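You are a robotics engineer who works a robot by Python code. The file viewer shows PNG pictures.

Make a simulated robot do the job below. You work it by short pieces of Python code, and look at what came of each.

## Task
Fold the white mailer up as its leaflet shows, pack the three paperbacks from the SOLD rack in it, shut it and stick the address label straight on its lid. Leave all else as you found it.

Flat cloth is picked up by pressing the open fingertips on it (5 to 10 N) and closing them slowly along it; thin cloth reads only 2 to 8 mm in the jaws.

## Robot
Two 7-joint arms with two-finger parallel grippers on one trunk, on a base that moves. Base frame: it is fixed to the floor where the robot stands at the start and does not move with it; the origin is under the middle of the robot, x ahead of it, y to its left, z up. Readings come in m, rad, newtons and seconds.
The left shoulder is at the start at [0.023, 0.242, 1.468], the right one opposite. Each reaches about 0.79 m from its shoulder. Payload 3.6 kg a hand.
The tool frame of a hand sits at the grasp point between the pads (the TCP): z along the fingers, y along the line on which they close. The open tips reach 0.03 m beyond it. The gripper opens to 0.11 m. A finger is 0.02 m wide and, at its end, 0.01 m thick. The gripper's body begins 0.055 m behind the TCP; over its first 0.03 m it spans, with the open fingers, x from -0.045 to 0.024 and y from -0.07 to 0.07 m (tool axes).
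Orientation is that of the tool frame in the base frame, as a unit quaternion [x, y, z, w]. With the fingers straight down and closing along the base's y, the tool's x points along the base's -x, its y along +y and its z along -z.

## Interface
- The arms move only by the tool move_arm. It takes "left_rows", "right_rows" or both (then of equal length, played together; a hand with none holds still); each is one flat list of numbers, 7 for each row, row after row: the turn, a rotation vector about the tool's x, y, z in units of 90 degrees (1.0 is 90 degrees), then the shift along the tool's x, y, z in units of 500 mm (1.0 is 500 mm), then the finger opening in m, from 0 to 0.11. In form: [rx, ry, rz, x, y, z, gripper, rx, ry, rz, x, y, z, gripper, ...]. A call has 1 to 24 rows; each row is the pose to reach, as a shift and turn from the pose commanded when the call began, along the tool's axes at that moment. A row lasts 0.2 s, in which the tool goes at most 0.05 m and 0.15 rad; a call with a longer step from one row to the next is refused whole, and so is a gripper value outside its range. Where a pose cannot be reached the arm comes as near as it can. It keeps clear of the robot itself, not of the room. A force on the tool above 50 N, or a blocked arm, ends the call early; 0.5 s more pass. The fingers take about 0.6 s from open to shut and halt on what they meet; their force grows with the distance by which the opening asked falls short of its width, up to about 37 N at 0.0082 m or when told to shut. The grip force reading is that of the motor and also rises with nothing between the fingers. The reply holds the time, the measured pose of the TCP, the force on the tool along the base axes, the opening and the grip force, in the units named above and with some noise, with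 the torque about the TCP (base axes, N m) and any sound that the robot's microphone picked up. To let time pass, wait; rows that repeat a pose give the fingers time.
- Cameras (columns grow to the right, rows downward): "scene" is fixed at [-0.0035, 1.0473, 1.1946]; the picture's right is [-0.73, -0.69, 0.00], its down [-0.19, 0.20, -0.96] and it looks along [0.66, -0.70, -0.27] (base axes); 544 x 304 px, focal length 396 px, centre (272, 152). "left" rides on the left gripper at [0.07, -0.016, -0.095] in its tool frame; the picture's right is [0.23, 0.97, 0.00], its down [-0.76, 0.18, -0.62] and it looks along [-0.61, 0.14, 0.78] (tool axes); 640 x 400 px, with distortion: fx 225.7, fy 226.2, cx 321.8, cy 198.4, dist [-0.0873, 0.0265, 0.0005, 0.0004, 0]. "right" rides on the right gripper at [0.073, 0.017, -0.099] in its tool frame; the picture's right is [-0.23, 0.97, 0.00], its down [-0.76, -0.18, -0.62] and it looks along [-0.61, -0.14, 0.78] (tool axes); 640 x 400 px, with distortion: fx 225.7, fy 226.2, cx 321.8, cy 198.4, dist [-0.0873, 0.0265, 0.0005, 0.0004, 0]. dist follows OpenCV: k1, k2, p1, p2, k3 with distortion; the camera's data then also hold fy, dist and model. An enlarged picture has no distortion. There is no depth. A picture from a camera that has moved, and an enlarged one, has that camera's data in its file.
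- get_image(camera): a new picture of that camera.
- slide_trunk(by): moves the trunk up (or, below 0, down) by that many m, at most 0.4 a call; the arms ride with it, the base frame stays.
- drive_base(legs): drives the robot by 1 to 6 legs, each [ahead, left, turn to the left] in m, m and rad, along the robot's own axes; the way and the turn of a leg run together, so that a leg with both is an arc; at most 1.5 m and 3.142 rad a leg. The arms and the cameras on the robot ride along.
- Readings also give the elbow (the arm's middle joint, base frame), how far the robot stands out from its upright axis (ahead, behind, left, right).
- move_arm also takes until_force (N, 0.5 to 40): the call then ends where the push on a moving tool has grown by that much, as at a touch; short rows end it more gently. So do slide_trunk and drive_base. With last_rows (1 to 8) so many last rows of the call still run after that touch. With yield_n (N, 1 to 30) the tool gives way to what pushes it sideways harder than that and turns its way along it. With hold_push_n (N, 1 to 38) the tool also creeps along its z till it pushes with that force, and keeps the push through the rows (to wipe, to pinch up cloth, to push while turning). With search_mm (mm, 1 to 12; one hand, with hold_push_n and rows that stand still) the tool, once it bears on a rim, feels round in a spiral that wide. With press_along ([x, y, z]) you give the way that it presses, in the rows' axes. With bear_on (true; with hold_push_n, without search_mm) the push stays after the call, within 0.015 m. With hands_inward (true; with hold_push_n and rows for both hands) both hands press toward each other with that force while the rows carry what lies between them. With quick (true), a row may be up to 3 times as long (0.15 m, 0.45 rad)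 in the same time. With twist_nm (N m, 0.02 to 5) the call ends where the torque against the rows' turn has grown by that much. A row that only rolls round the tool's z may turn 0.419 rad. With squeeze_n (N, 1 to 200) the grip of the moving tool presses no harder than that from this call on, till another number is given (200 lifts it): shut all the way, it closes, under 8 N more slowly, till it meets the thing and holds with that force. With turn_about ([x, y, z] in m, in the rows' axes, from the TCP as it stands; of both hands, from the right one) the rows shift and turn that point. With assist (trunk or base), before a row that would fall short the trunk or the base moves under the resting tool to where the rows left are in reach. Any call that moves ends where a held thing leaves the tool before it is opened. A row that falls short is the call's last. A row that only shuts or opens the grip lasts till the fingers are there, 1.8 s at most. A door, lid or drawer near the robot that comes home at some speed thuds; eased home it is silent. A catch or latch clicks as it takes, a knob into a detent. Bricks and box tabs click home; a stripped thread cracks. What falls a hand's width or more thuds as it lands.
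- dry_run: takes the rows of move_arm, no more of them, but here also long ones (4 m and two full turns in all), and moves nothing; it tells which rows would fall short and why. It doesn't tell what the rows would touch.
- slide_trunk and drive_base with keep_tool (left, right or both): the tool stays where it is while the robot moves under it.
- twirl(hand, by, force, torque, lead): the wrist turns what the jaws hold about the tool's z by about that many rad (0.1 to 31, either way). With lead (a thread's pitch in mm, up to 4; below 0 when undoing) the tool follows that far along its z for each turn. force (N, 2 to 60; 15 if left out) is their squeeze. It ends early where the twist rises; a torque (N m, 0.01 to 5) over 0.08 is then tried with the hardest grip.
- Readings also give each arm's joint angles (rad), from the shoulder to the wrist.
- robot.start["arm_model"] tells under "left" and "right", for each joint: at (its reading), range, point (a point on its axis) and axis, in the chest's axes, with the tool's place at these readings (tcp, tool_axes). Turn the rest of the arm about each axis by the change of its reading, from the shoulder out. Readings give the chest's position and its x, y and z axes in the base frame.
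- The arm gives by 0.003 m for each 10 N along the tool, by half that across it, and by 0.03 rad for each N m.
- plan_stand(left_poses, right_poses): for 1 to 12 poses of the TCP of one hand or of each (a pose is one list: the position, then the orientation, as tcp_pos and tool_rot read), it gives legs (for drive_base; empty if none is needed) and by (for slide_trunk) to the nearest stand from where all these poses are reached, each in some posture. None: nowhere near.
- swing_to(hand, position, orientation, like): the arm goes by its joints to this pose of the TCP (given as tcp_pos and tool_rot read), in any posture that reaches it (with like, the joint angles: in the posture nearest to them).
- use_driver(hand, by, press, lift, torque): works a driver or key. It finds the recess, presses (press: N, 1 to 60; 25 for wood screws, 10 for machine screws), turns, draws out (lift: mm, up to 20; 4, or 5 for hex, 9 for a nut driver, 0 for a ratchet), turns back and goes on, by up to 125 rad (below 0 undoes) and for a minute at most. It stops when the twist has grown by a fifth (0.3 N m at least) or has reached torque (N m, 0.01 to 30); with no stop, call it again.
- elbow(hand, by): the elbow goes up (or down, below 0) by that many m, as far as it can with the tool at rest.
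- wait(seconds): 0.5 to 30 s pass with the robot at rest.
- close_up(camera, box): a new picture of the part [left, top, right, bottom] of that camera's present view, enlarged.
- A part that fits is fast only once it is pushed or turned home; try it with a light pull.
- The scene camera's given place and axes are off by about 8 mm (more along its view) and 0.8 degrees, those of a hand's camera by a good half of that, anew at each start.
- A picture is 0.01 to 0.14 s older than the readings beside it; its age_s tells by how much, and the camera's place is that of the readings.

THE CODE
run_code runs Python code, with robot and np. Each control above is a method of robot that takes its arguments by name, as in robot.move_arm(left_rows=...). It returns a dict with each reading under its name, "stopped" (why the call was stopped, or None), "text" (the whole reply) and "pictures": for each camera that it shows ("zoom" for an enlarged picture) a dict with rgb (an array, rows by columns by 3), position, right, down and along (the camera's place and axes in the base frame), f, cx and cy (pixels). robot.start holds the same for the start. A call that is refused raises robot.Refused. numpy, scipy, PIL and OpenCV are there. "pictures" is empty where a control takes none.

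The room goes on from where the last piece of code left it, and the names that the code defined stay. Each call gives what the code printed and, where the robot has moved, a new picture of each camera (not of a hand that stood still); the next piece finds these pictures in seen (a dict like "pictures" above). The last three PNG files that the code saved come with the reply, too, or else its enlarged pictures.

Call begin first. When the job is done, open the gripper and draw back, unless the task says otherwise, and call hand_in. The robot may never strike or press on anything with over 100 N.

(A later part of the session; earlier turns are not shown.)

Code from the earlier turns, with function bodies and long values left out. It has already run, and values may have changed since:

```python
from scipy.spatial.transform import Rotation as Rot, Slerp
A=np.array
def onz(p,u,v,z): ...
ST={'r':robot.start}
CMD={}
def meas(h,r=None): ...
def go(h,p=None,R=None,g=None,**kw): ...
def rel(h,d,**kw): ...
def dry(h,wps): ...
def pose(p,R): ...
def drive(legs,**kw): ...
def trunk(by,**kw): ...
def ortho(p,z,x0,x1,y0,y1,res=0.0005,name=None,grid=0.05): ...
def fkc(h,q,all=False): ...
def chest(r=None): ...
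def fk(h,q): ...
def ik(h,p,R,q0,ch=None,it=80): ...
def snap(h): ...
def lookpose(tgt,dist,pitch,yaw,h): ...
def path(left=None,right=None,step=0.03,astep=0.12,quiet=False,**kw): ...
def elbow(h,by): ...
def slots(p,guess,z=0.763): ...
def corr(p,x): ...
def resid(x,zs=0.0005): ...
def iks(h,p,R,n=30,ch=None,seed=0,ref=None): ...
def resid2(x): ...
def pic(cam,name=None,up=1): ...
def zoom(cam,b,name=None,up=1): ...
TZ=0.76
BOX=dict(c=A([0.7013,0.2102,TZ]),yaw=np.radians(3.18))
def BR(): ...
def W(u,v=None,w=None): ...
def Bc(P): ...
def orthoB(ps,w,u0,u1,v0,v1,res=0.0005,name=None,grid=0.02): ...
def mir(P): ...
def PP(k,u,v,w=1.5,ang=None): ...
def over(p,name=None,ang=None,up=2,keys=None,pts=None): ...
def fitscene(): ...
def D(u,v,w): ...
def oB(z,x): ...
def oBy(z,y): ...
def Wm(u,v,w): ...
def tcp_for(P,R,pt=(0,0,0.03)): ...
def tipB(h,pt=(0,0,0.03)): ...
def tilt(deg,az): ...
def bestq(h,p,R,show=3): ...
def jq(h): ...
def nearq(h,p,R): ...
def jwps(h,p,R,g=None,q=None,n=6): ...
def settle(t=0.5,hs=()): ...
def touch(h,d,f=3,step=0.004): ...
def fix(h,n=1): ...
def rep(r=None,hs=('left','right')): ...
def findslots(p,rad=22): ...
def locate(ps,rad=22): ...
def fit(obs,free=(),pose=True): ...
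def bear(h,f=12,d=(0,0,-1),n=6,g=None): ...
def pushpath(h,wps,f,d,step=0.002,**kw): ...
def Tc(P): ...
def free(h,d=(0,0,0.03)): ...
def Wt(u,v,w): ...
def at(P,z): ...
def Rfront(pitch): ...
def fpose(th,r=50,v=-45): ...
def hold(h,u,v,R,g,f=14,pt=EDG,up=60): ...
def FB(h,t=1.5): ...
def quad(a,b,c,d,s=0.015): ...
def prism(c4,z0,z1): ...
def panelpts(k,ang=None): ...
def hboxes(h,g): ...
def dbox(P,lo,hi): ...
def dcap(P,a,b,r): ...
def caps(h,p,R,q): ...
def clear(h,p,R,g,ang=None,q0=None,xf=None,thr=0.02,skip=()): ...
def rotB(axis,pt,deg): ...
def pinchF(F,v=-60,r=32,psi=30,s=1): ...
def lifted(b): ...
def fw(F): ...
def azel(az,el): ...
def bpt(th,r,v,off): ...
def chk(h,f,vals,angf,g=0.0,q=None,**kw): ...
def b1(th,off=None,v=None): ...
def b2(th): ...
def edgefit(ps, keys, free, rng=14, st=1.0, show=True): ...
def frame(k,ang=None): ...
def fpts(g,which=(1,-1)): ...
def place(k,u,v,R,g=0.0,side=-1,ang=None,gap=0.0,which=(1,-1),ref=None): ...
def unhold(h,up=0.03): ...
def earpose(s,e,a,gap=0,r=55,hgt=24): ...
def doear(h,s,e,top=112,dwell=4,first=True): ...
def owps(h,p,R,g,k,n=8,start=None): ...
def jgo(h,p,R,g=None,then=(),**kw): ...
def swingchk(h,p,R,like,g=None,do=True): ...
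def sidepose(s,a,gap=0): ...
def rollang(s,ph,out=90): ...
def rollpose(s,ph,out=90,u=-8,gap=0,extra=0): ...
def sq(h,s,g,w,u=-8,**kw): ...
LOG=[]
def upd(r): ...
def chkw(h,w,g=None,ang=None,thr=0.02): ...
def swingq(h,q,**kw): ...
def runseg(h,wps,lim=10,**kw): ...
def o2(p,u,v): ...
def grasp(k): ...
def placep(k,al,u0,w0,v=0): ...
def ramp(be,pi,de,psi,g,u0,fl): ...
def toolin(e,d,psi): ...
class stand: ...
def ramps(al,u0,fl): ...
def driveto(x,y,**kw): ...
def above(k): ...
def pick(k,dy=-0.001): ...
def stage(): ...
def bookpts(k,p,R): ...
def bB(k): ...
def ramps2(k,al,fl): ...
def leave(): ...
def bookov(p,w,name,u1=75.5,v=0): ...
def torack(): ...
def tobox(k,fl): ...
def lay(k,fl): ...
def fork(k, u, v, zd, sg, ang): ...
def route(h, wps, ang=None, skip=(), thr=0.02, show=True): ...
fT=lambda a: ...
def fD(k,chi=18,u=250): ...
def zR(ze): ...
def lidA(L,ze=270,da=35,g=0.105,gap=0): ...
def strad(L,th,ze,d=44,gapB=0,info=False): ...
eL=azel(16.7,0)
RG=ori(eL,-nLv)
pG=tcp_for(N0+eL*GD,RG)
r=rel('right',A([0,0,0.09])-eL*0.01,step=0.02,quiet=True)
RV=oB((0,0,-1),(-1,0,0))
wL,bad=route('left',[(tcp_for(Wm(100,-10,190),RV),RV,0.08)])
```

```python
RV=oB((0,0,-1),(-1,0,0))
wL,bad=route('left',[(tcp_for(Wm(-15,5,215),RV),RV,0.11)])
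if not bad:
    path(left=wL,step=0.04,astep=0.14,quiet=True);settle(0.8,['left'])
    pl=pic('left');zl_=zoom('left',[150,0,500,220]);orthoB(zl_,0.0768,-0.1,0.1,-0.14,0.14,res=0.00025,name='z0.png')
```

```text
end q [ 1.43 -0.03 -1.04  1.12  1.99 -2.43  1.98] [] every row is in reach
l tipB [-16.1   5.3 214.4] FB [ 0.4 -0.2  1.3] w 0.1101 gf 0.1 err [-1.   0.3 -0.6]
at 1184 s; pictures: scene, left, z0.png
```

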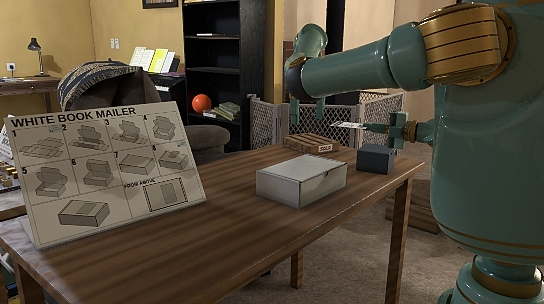

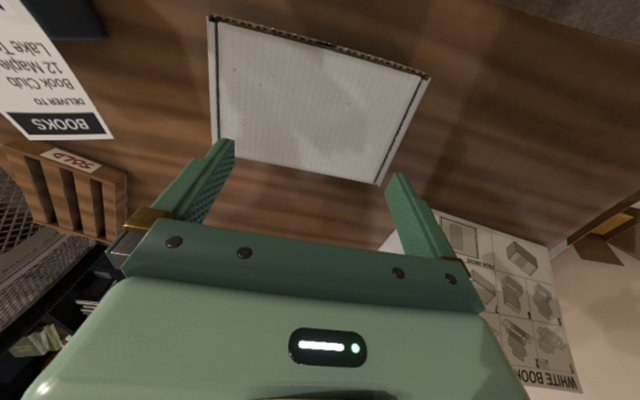

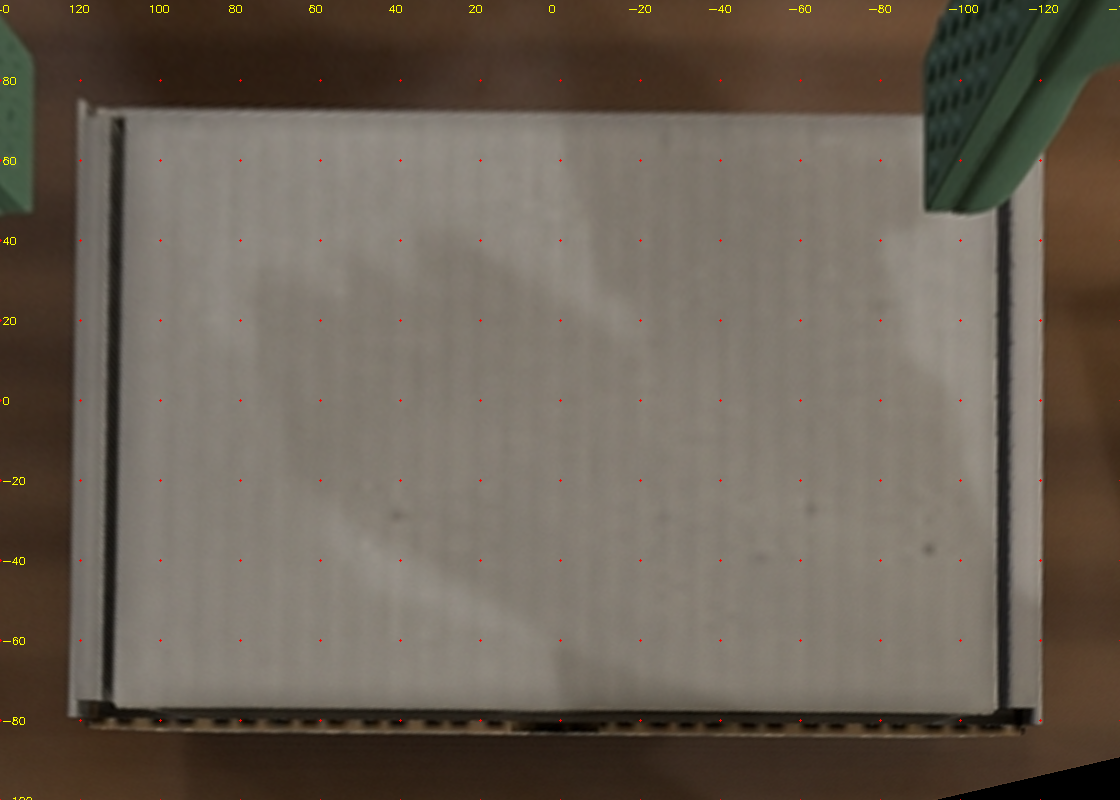

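```python
BOX['c']=W(A([-0.0025,0.0003,0]));BOX['yaw']=np.radians(2.5);print(BOX)
LT={'near':0.0135,'len':0.1133,'x':0.0,'rot':0.0}
def labpts(p,R):
    r=Rot.from_rotvec([0,LT['rot'],0]);o=A([LT['x'],0,LT['near']])
    return p+R.apply([o+r.apply([b,0,a]) for a in (0,LT['len']) for b in (-0.0376,0.0376)])
def labpose(wf,al=10,uf=56.65,v=-20.3):
    t=np.radians(al);r=Rot.from_rotvec([0,LT['rot'],0]);R=oB((np.cos(t),0,-np.sin(t)),(0,-1,0))*r.inv()
    far=A([LT['x'],0,LT['near']])+r.apply([0,0,LT['len']])
    return Wm(uf,v,wf)-R.apply(far),R
p,R=labpose(92)
wR,bad=route('right',[(p+[0,0,0.04],R,0.0),(p,R,0.0)])
print([clear('right',*labpose(77),0.0)])
if not [b for b in bad if any('lim' not in s for s in b[1])]:
    path(right=wR,step=0.025,astep=0.1,quiet=True);settle(0.8,['right'])
    P=labpts(*meas('right'));print((A([Bc(x) for x in P])*1000).round(1))
    zl_=zoom('left',[190,0,460,200]);over(zl_,'z0.png',keys=[],pts=P);over(zoom('right',[220,20,440,200]),'z1.png',keys=[],pts=P);over(zoom('scene',[250,125,380,215]),'z2.png',keys=[],pts=P)
```

```text
{'c': array([0.7075, 0.1702, 0.76  ]), 'yaw': np.float64(0.04363323129985824)}
end q [ 0.67  0.36 -1.38  1.82 -0.34 -1.56  0.42] [] every row is in reach
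[(array([ 0.6531,  0.3554, -1.3843,  1.769 , -0.3878, -1.5275,  0.4397]), [])]
r tipB [-38.4 -21.5 108.3] FB [-0.  -0.5 -0.9] w 0.0001 gf 23.3 err [ 0.4 -1.2 -0.5]
[[-54.6  16.1 111.4]
 [-54.6 -59.1 110.9]
 [ 56.9  16.3  91.7]
 [ 57.  -58.9  91.1]]
at 1189 s; pictures: scene, right, z0.png, z1.png, z2.png
```

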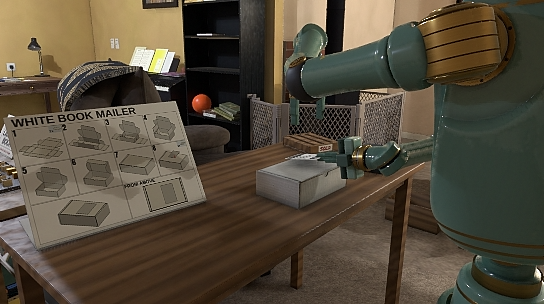

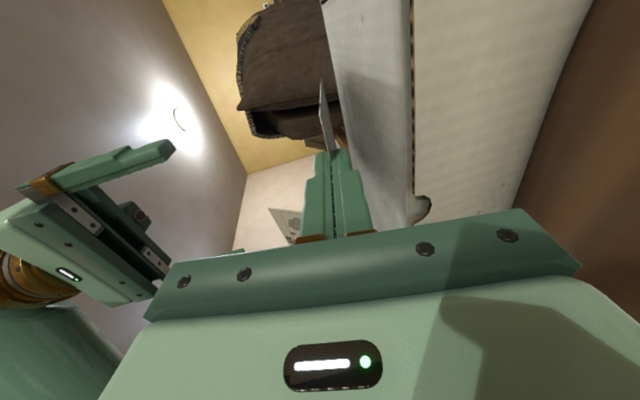

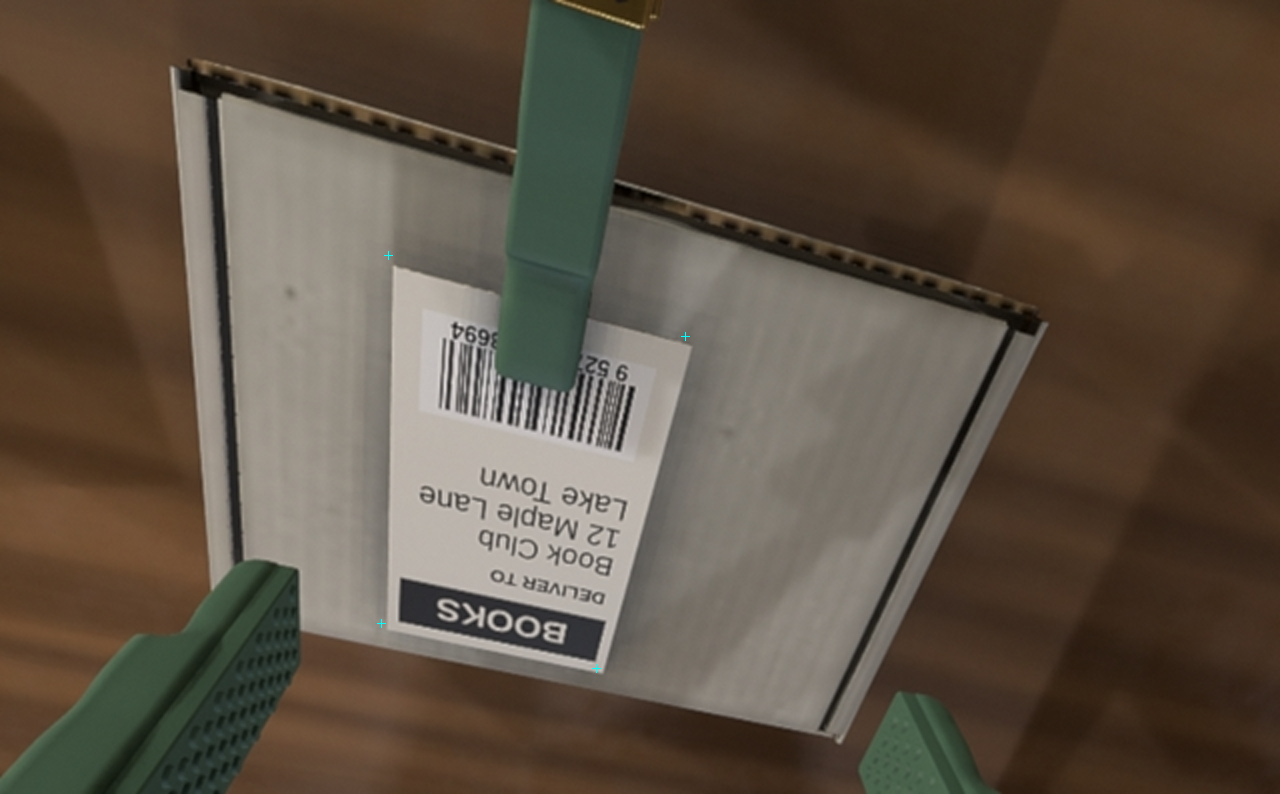

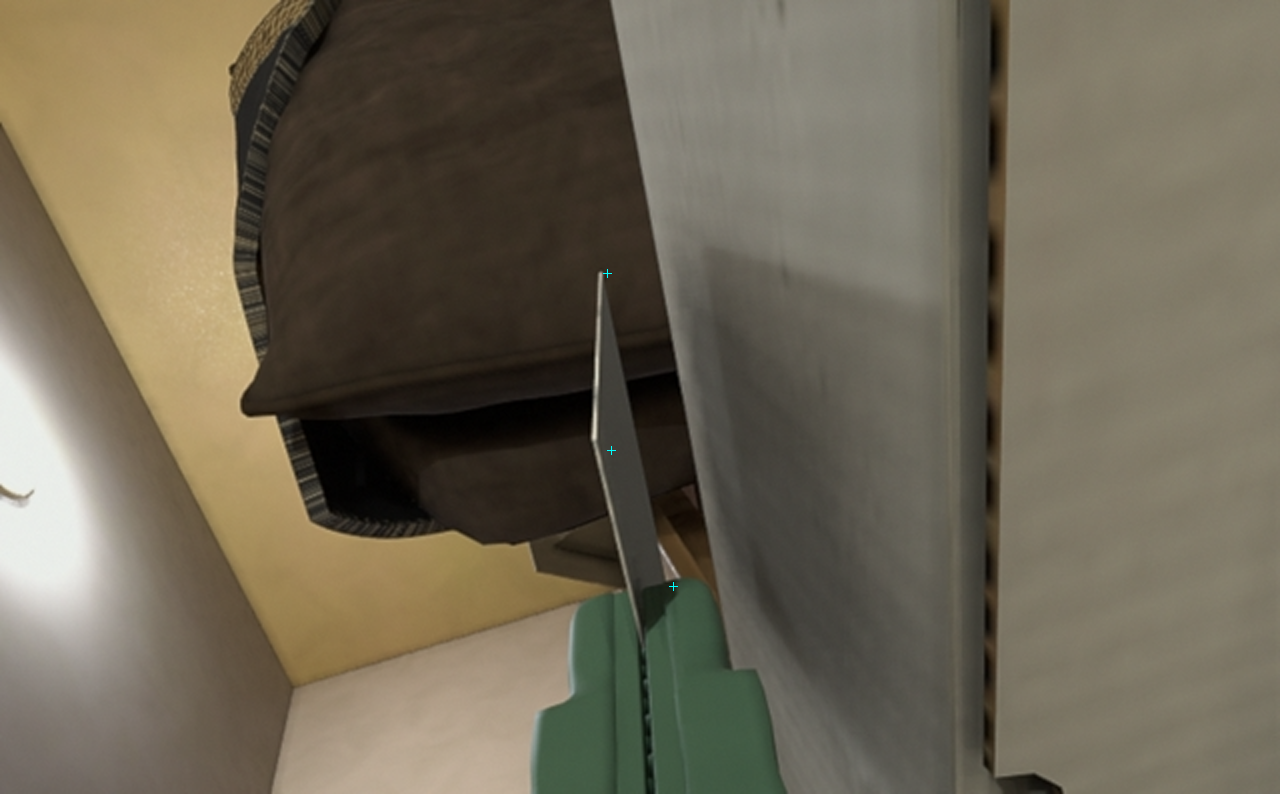

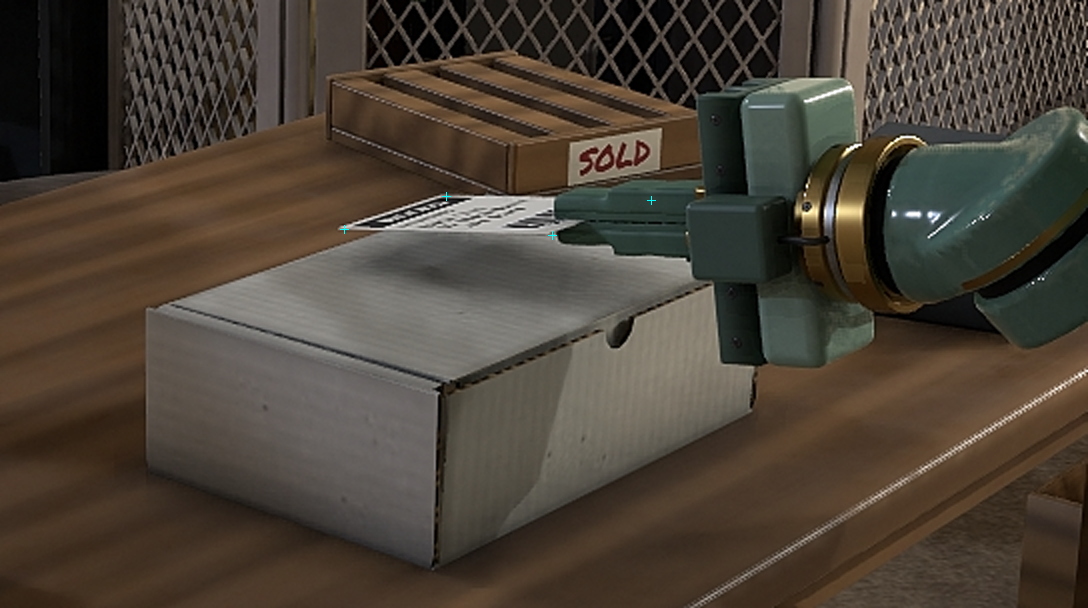

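```python
Z=lambda px,w:Bc(onz(*o2(zl_,*px),TZ+w/1000))*1000
lab=A([Z((692,346),112),Z((393,266),111.5),Z((602,673),92.3),Z((387,628),91.7)]);print(lab.round(1),lab.mean(0))
lid=A([Z((1006,325),76.8),Z((221,94),76.8),Z((817,731),76.8)]);print(lid.round(1))
a=(lab[2]-lab[0]+lab[3]-lab[1]);b=lab[0]-lab[1]+lab[2]-lab[3]
print('label yaw',np.degrees(np.arctan2(a[1],a[0])),np.degrees(np.arctan2(-b[0],b[1])))
a=lid[2]-lid[0];b=lid[0]-lid[1];print('lid yaw',np.degrees(np.arctan2(a[1],a[0])),np.degrees(np.arctan2(-b[0],b[1])),'centre',(lid[1]+lid[2])/2)
orthoB(zl_,0.0768,-0.1,0.1,-0.14,0.14,res=0.00025,name='z0.png');
```

```text
[[-53.   18.4 112. ]
 [-52.8 -57.7 111.5]
 [ 58.   18.7  92.3]
 [ 58.  -56.7  91.7]] [  2.5399 -19.3414 101.875 ]
[[ -74.2  110.3   76.8]
 [ -74.8 -109.3   76.8]
 [  73.   109.3   76.8]]
label yaw 0.34898365741609005 0.073648282658758
lid yaw -0.39303891861710893 -0.1452156278379283 centre [-0.8647  0.0175 76.8   ]
at 1189 s; pictures: z0.png
```

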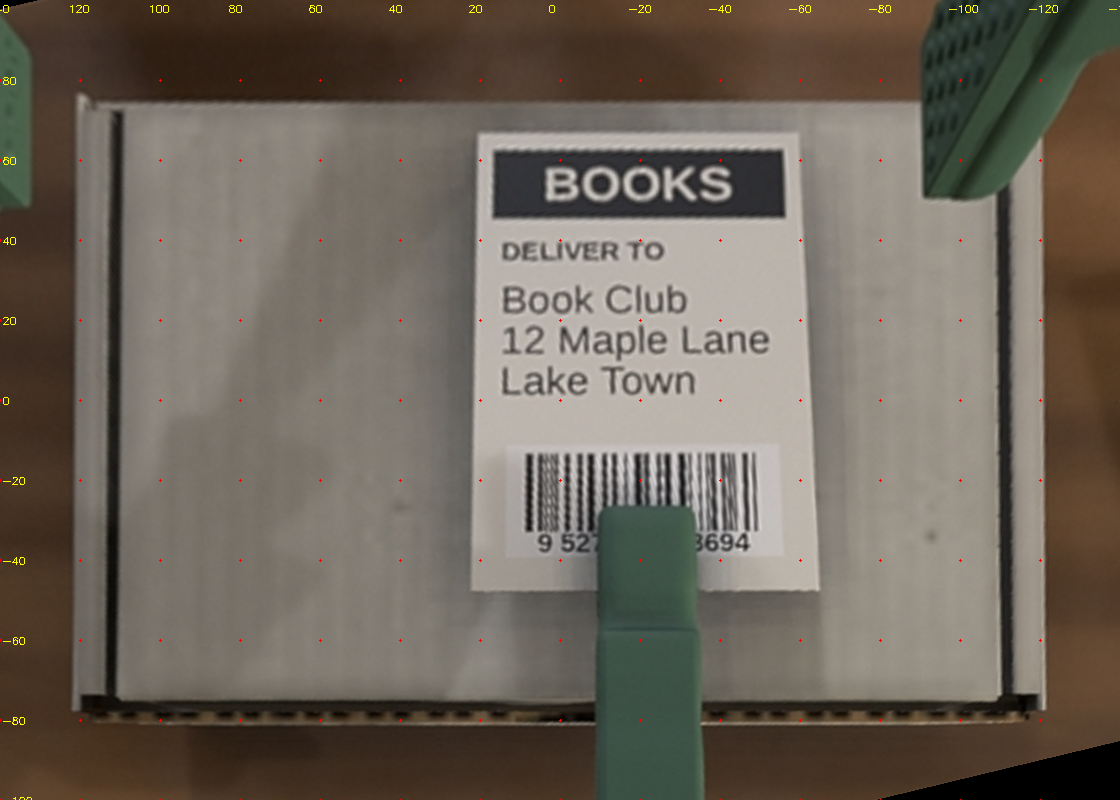

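```python
def labpose2(wf,al=9.5):
    p,R=labpose(wf,al,uf=56.65-1.3,v=-20.3-0.3)
    return rotB((0,0,1),(0,-20.3,77),-0.4)(p,R)
r=go('right',*labpose2(80),step=0.004,quiet=True);settle(0.8,['right'])
P=labpts(*meas('right'));print((A([Bc(x) for x in P])*1000).round(1))
zr=zoom('right',[280,60,400,190]);over(zr,'z1.png',keys=[],pts=P,up=2)
zl_=zoom('left',[190,0,460,200]);over(zl_,'z0.png',keys=[],pts=P)
```

```text
r tipB [-40.4 -21.   97. ] FB [0.3 0.8 0. ] w 0.0001 gf 23.1 err [-0.2 -0.6  1.1]
[[-56.4  16.8  99.7]
 [-56.9 -58.4  99.8]
 [ 55.3  15.9  80.7]
 [ 54.8 -59.3  80.8]]
at 1191 s; pictures: scene, right, z1.png, z0.png
```

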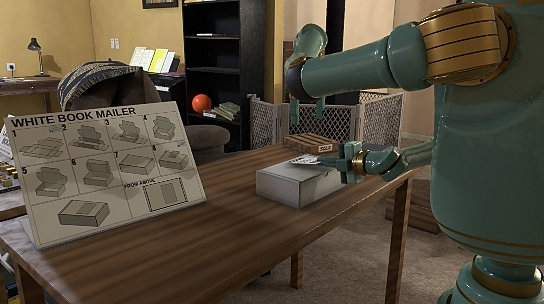

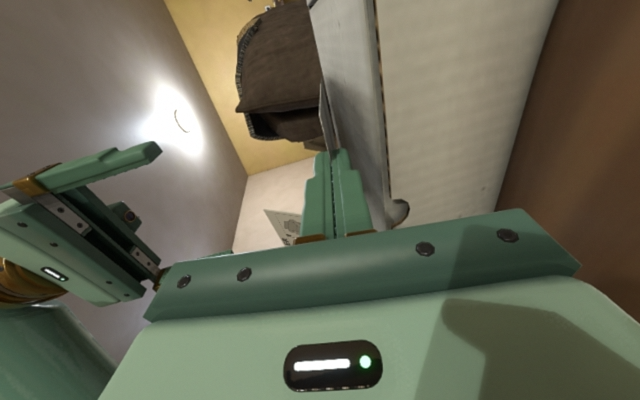

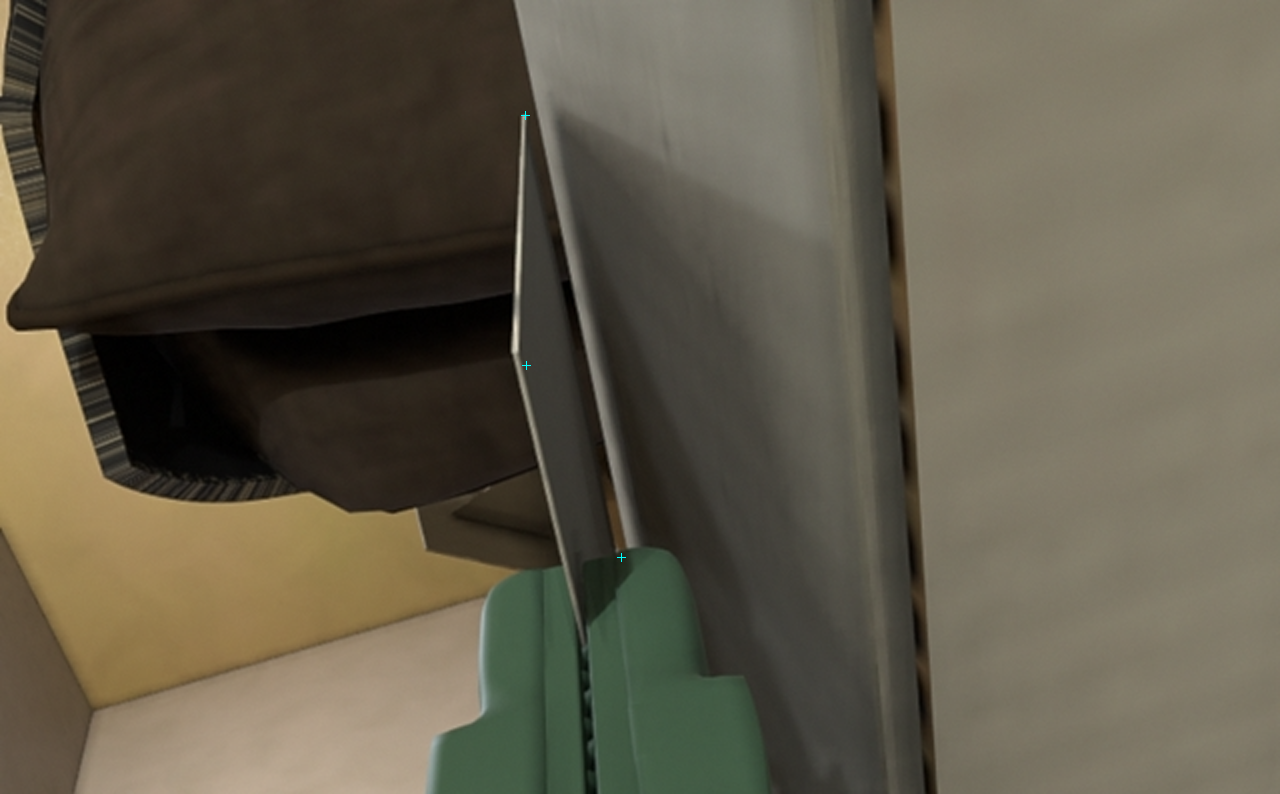

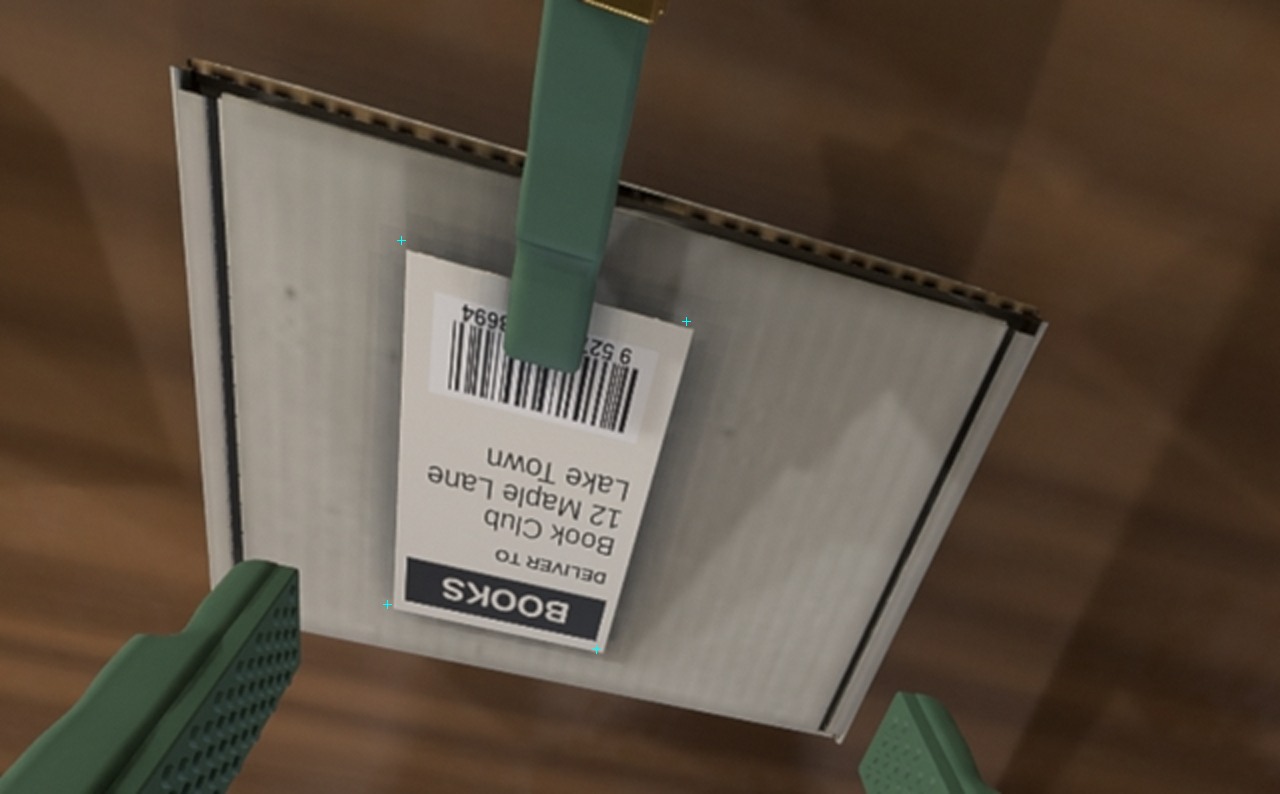

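```python
lab=A([Z((693,329),100.3),Z((406,250),100.3),Z((603,653),81.2),Z((394,608),81.2)]);print(lab.round(1),lab.mean(0))
a=(lab[2]-lab[0]+lab[3]-lab[1]);b=lab[0]-lab[1]+lab[2]-lab[3]
print('label yaw',np.degrees(np.arctan2(a[1],a[0])),np.degrees(np.arctan2(-b[0],b[1])))
r=go('right',*labpose2(76.7),step=0.002,quiet=True);settle(0.6,['right'])
P=labpts(*meas('right'));print((A([Bc(x) for x in P])*1000).round(1))
p,R,_=CMD['right'];up=-R.apply([0,1,0]);print(up.round(2))
go('right',p+up*0.002,R,0.008,quiet=True);settle(1.2,['right'])
z1=zoom('left',[250,40,380,180],'z0.png',2)
rel('right',D(-0.005,0,0.0005),step=0.0015,quiet=True);settle(0.6,['right'])
z2=zoom('left',[250,40,380,180],'z1.png',2);zoom('right',[280,60,400,190],'z2.png',2)
```

```text
[[-55.2  18.9 100.3]
 [-55.3 -57.  100.3]
 [ 56.1  18.5  81.2]
 [ 55.5 -56.7  81.2]] [  0.2802 -19.0967  90.75  ]
label yaw -0.018469205582311136 -0.25289198844723204
r tipB [-38.4 -18.9  93.1] FB [-0.2 -0.5 -1.2] w 0.0001 gf 23.2 err [1.7 1.5 0.5]
[[-54.4  18.8  95.8]
 [-54.9 -56.4  95.9]
 [ 57.3  17.9  76.8]
 [ 56.8 -57.3  76.9]]
[0.16 0.01 0.99]
r tipB [-39.2 -19.4  95.5] FB [ 0.6  1.1 -1.2] w 0.0081 gf 0.0 err [0.6 1.  0.9]
r tipB [-44.5 -20.1  95.3] FB [1.  0.6 0.8] w 0.0081 gf 0.0 err [0.2 0.3 0.2]
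at 1196 s; pictures: scene, right, z0.png, z1.png, z2.png
```

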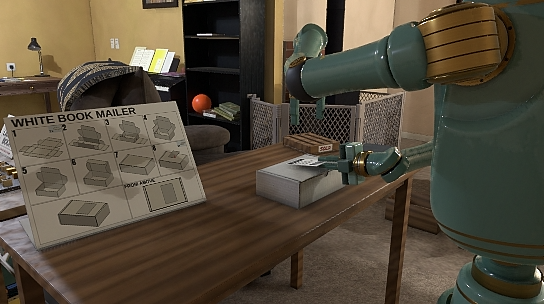

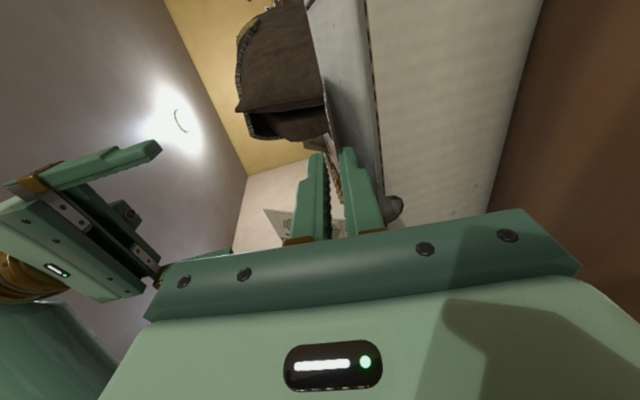

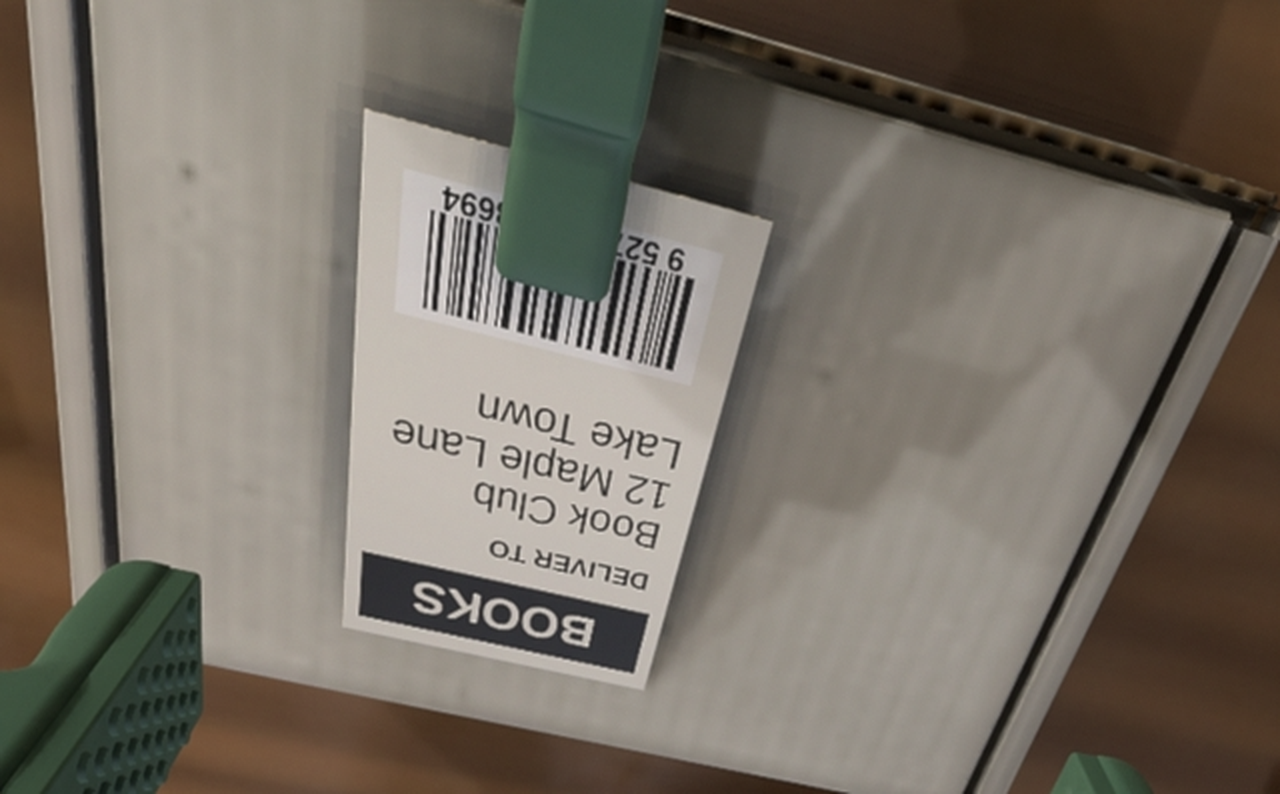

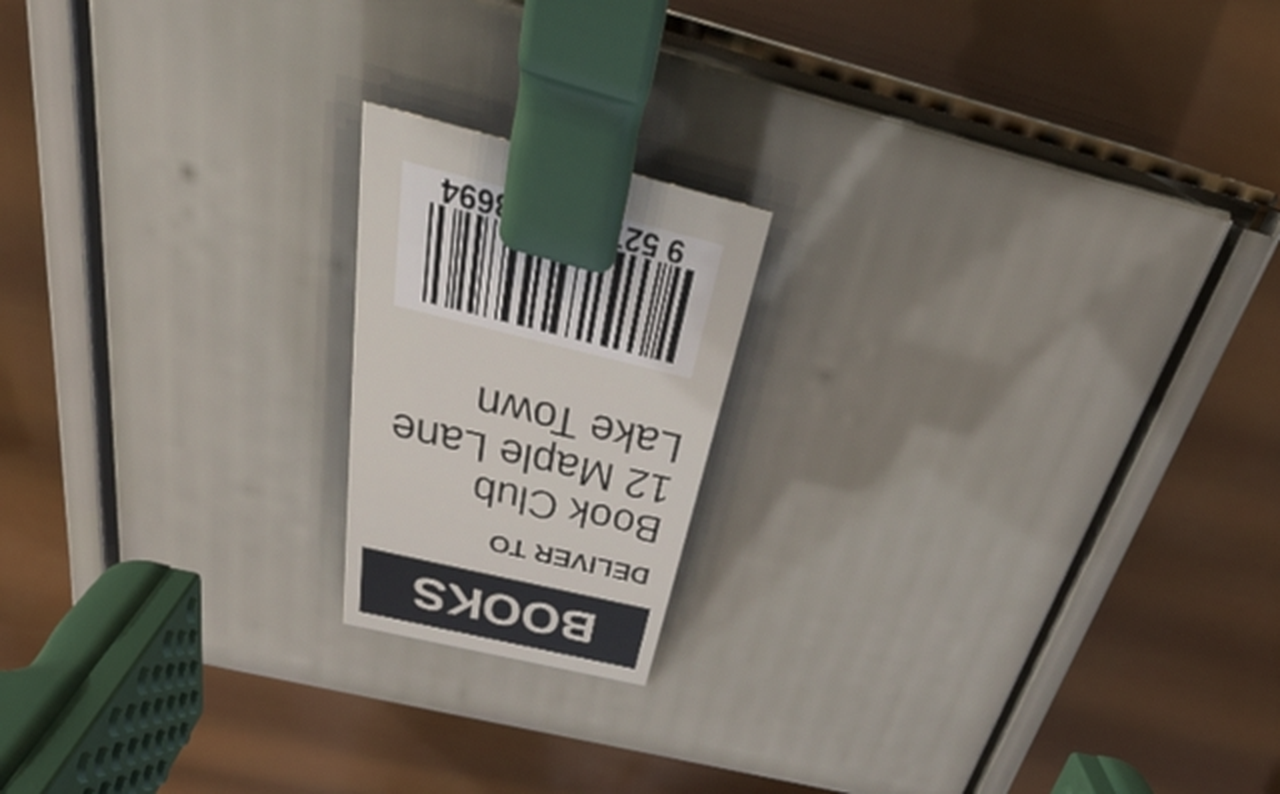

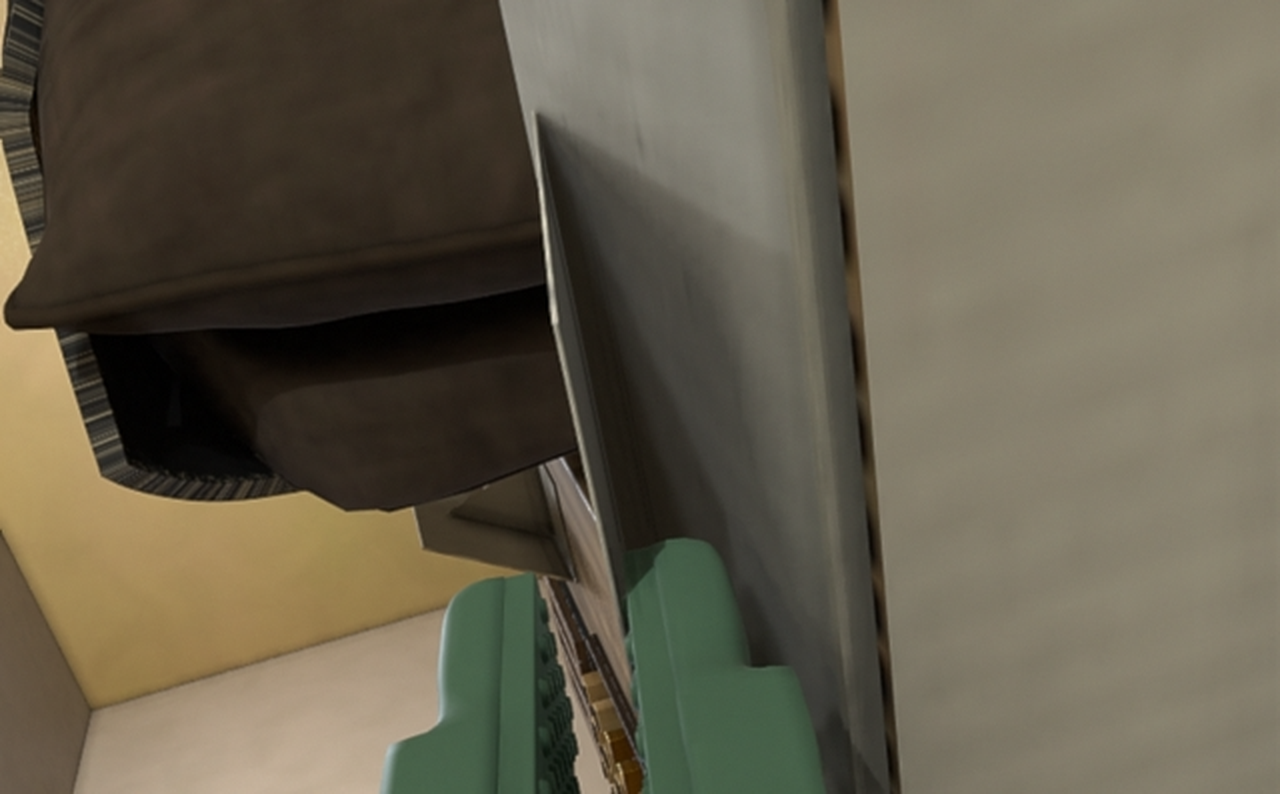

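```python
rel('right',D(-0.03,0,0.0),step=0.015,quiet=True);settle(0.8,['right'])
zl_=zoom('left',[190,0,460,200]);orthoB(zl_,0.0768,-0.1,0.1,-0.14,0.14,res=0.00025,name='z0.png');zoom('right',[280,60,400,190],'z2.png',2);print(LOG[-1])
```

```text
r tipB [-74.6 -19.3  94.5] FB [-0.2  0.6  0. ] w 0.0081 gf 0.0 err [ 0.1  1.1 -0.6]
(722.6, 'heard: click, click')
at 1197 s; pictures: scene, right, z0.png, z2.png
```

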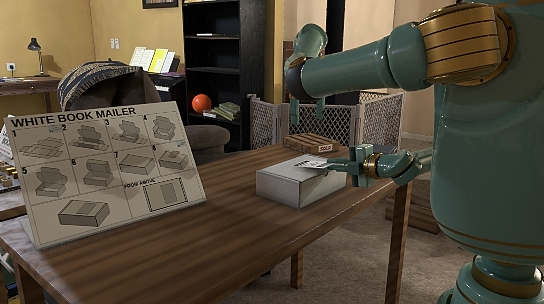

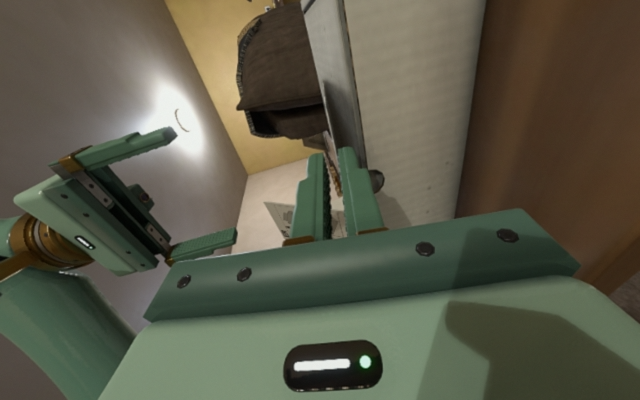

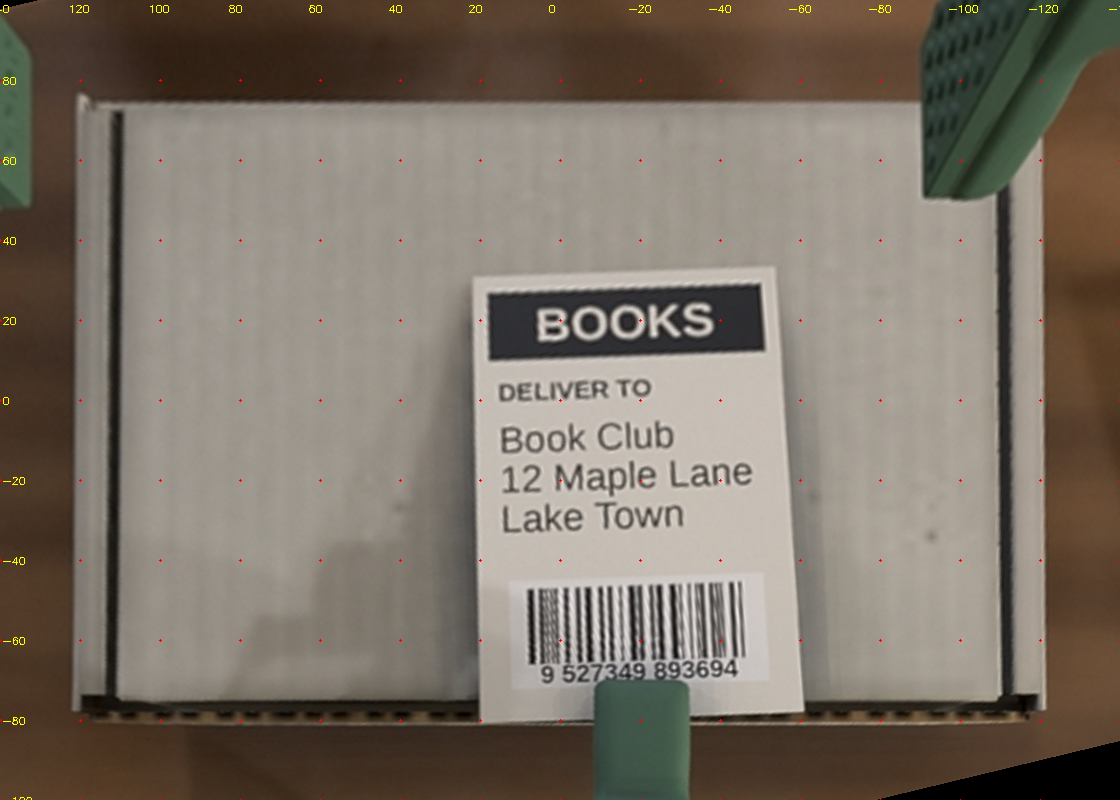

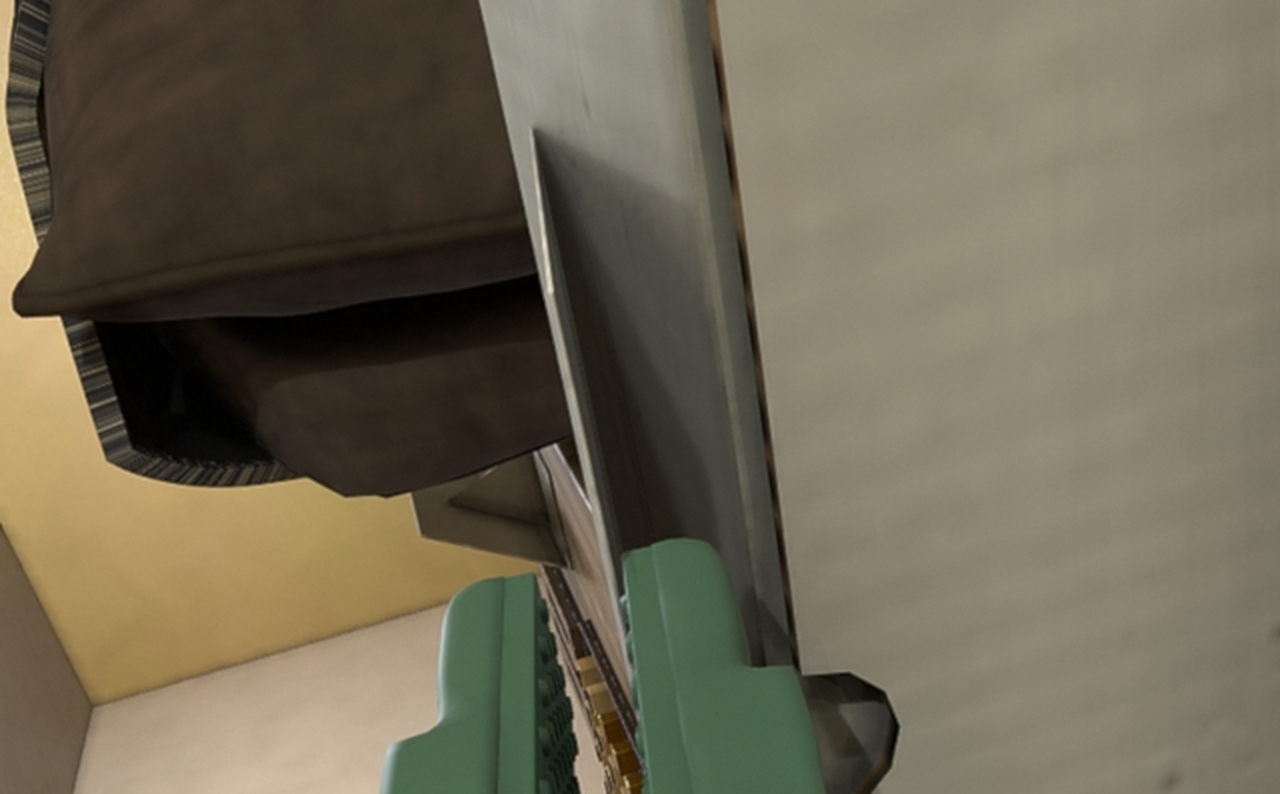

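```python
go('right',g=0.0,squeeze_n=15,quiet=True);settle(1.5,['right'])
zoom('right',[280,60,400,190],'z1.png',1)
rel('right',[0,0,0.004],step=0.002,quiet=True);settle(0.8,['right'])
zl_=zoom('left',[190,0,460,200],'z0.png',2);zr=zoom('right',[280,60,400,190],'z2.png',2)
```

```text
r tipB [-74.2 -19.   96.8] FB [ 0.   0.2 -0.4] w 0.0006 gf 1.4 err [0.5 1.4 1.8]
r tipB [-75.  -19.8  99.4] FB [-0.2  1.2  0.1] w 0.0006 gf 1.7 err [-0.2  0.5  0.4]
at 1205 s; pictures: scene, right, z1.png, z0.png, z2.png
```

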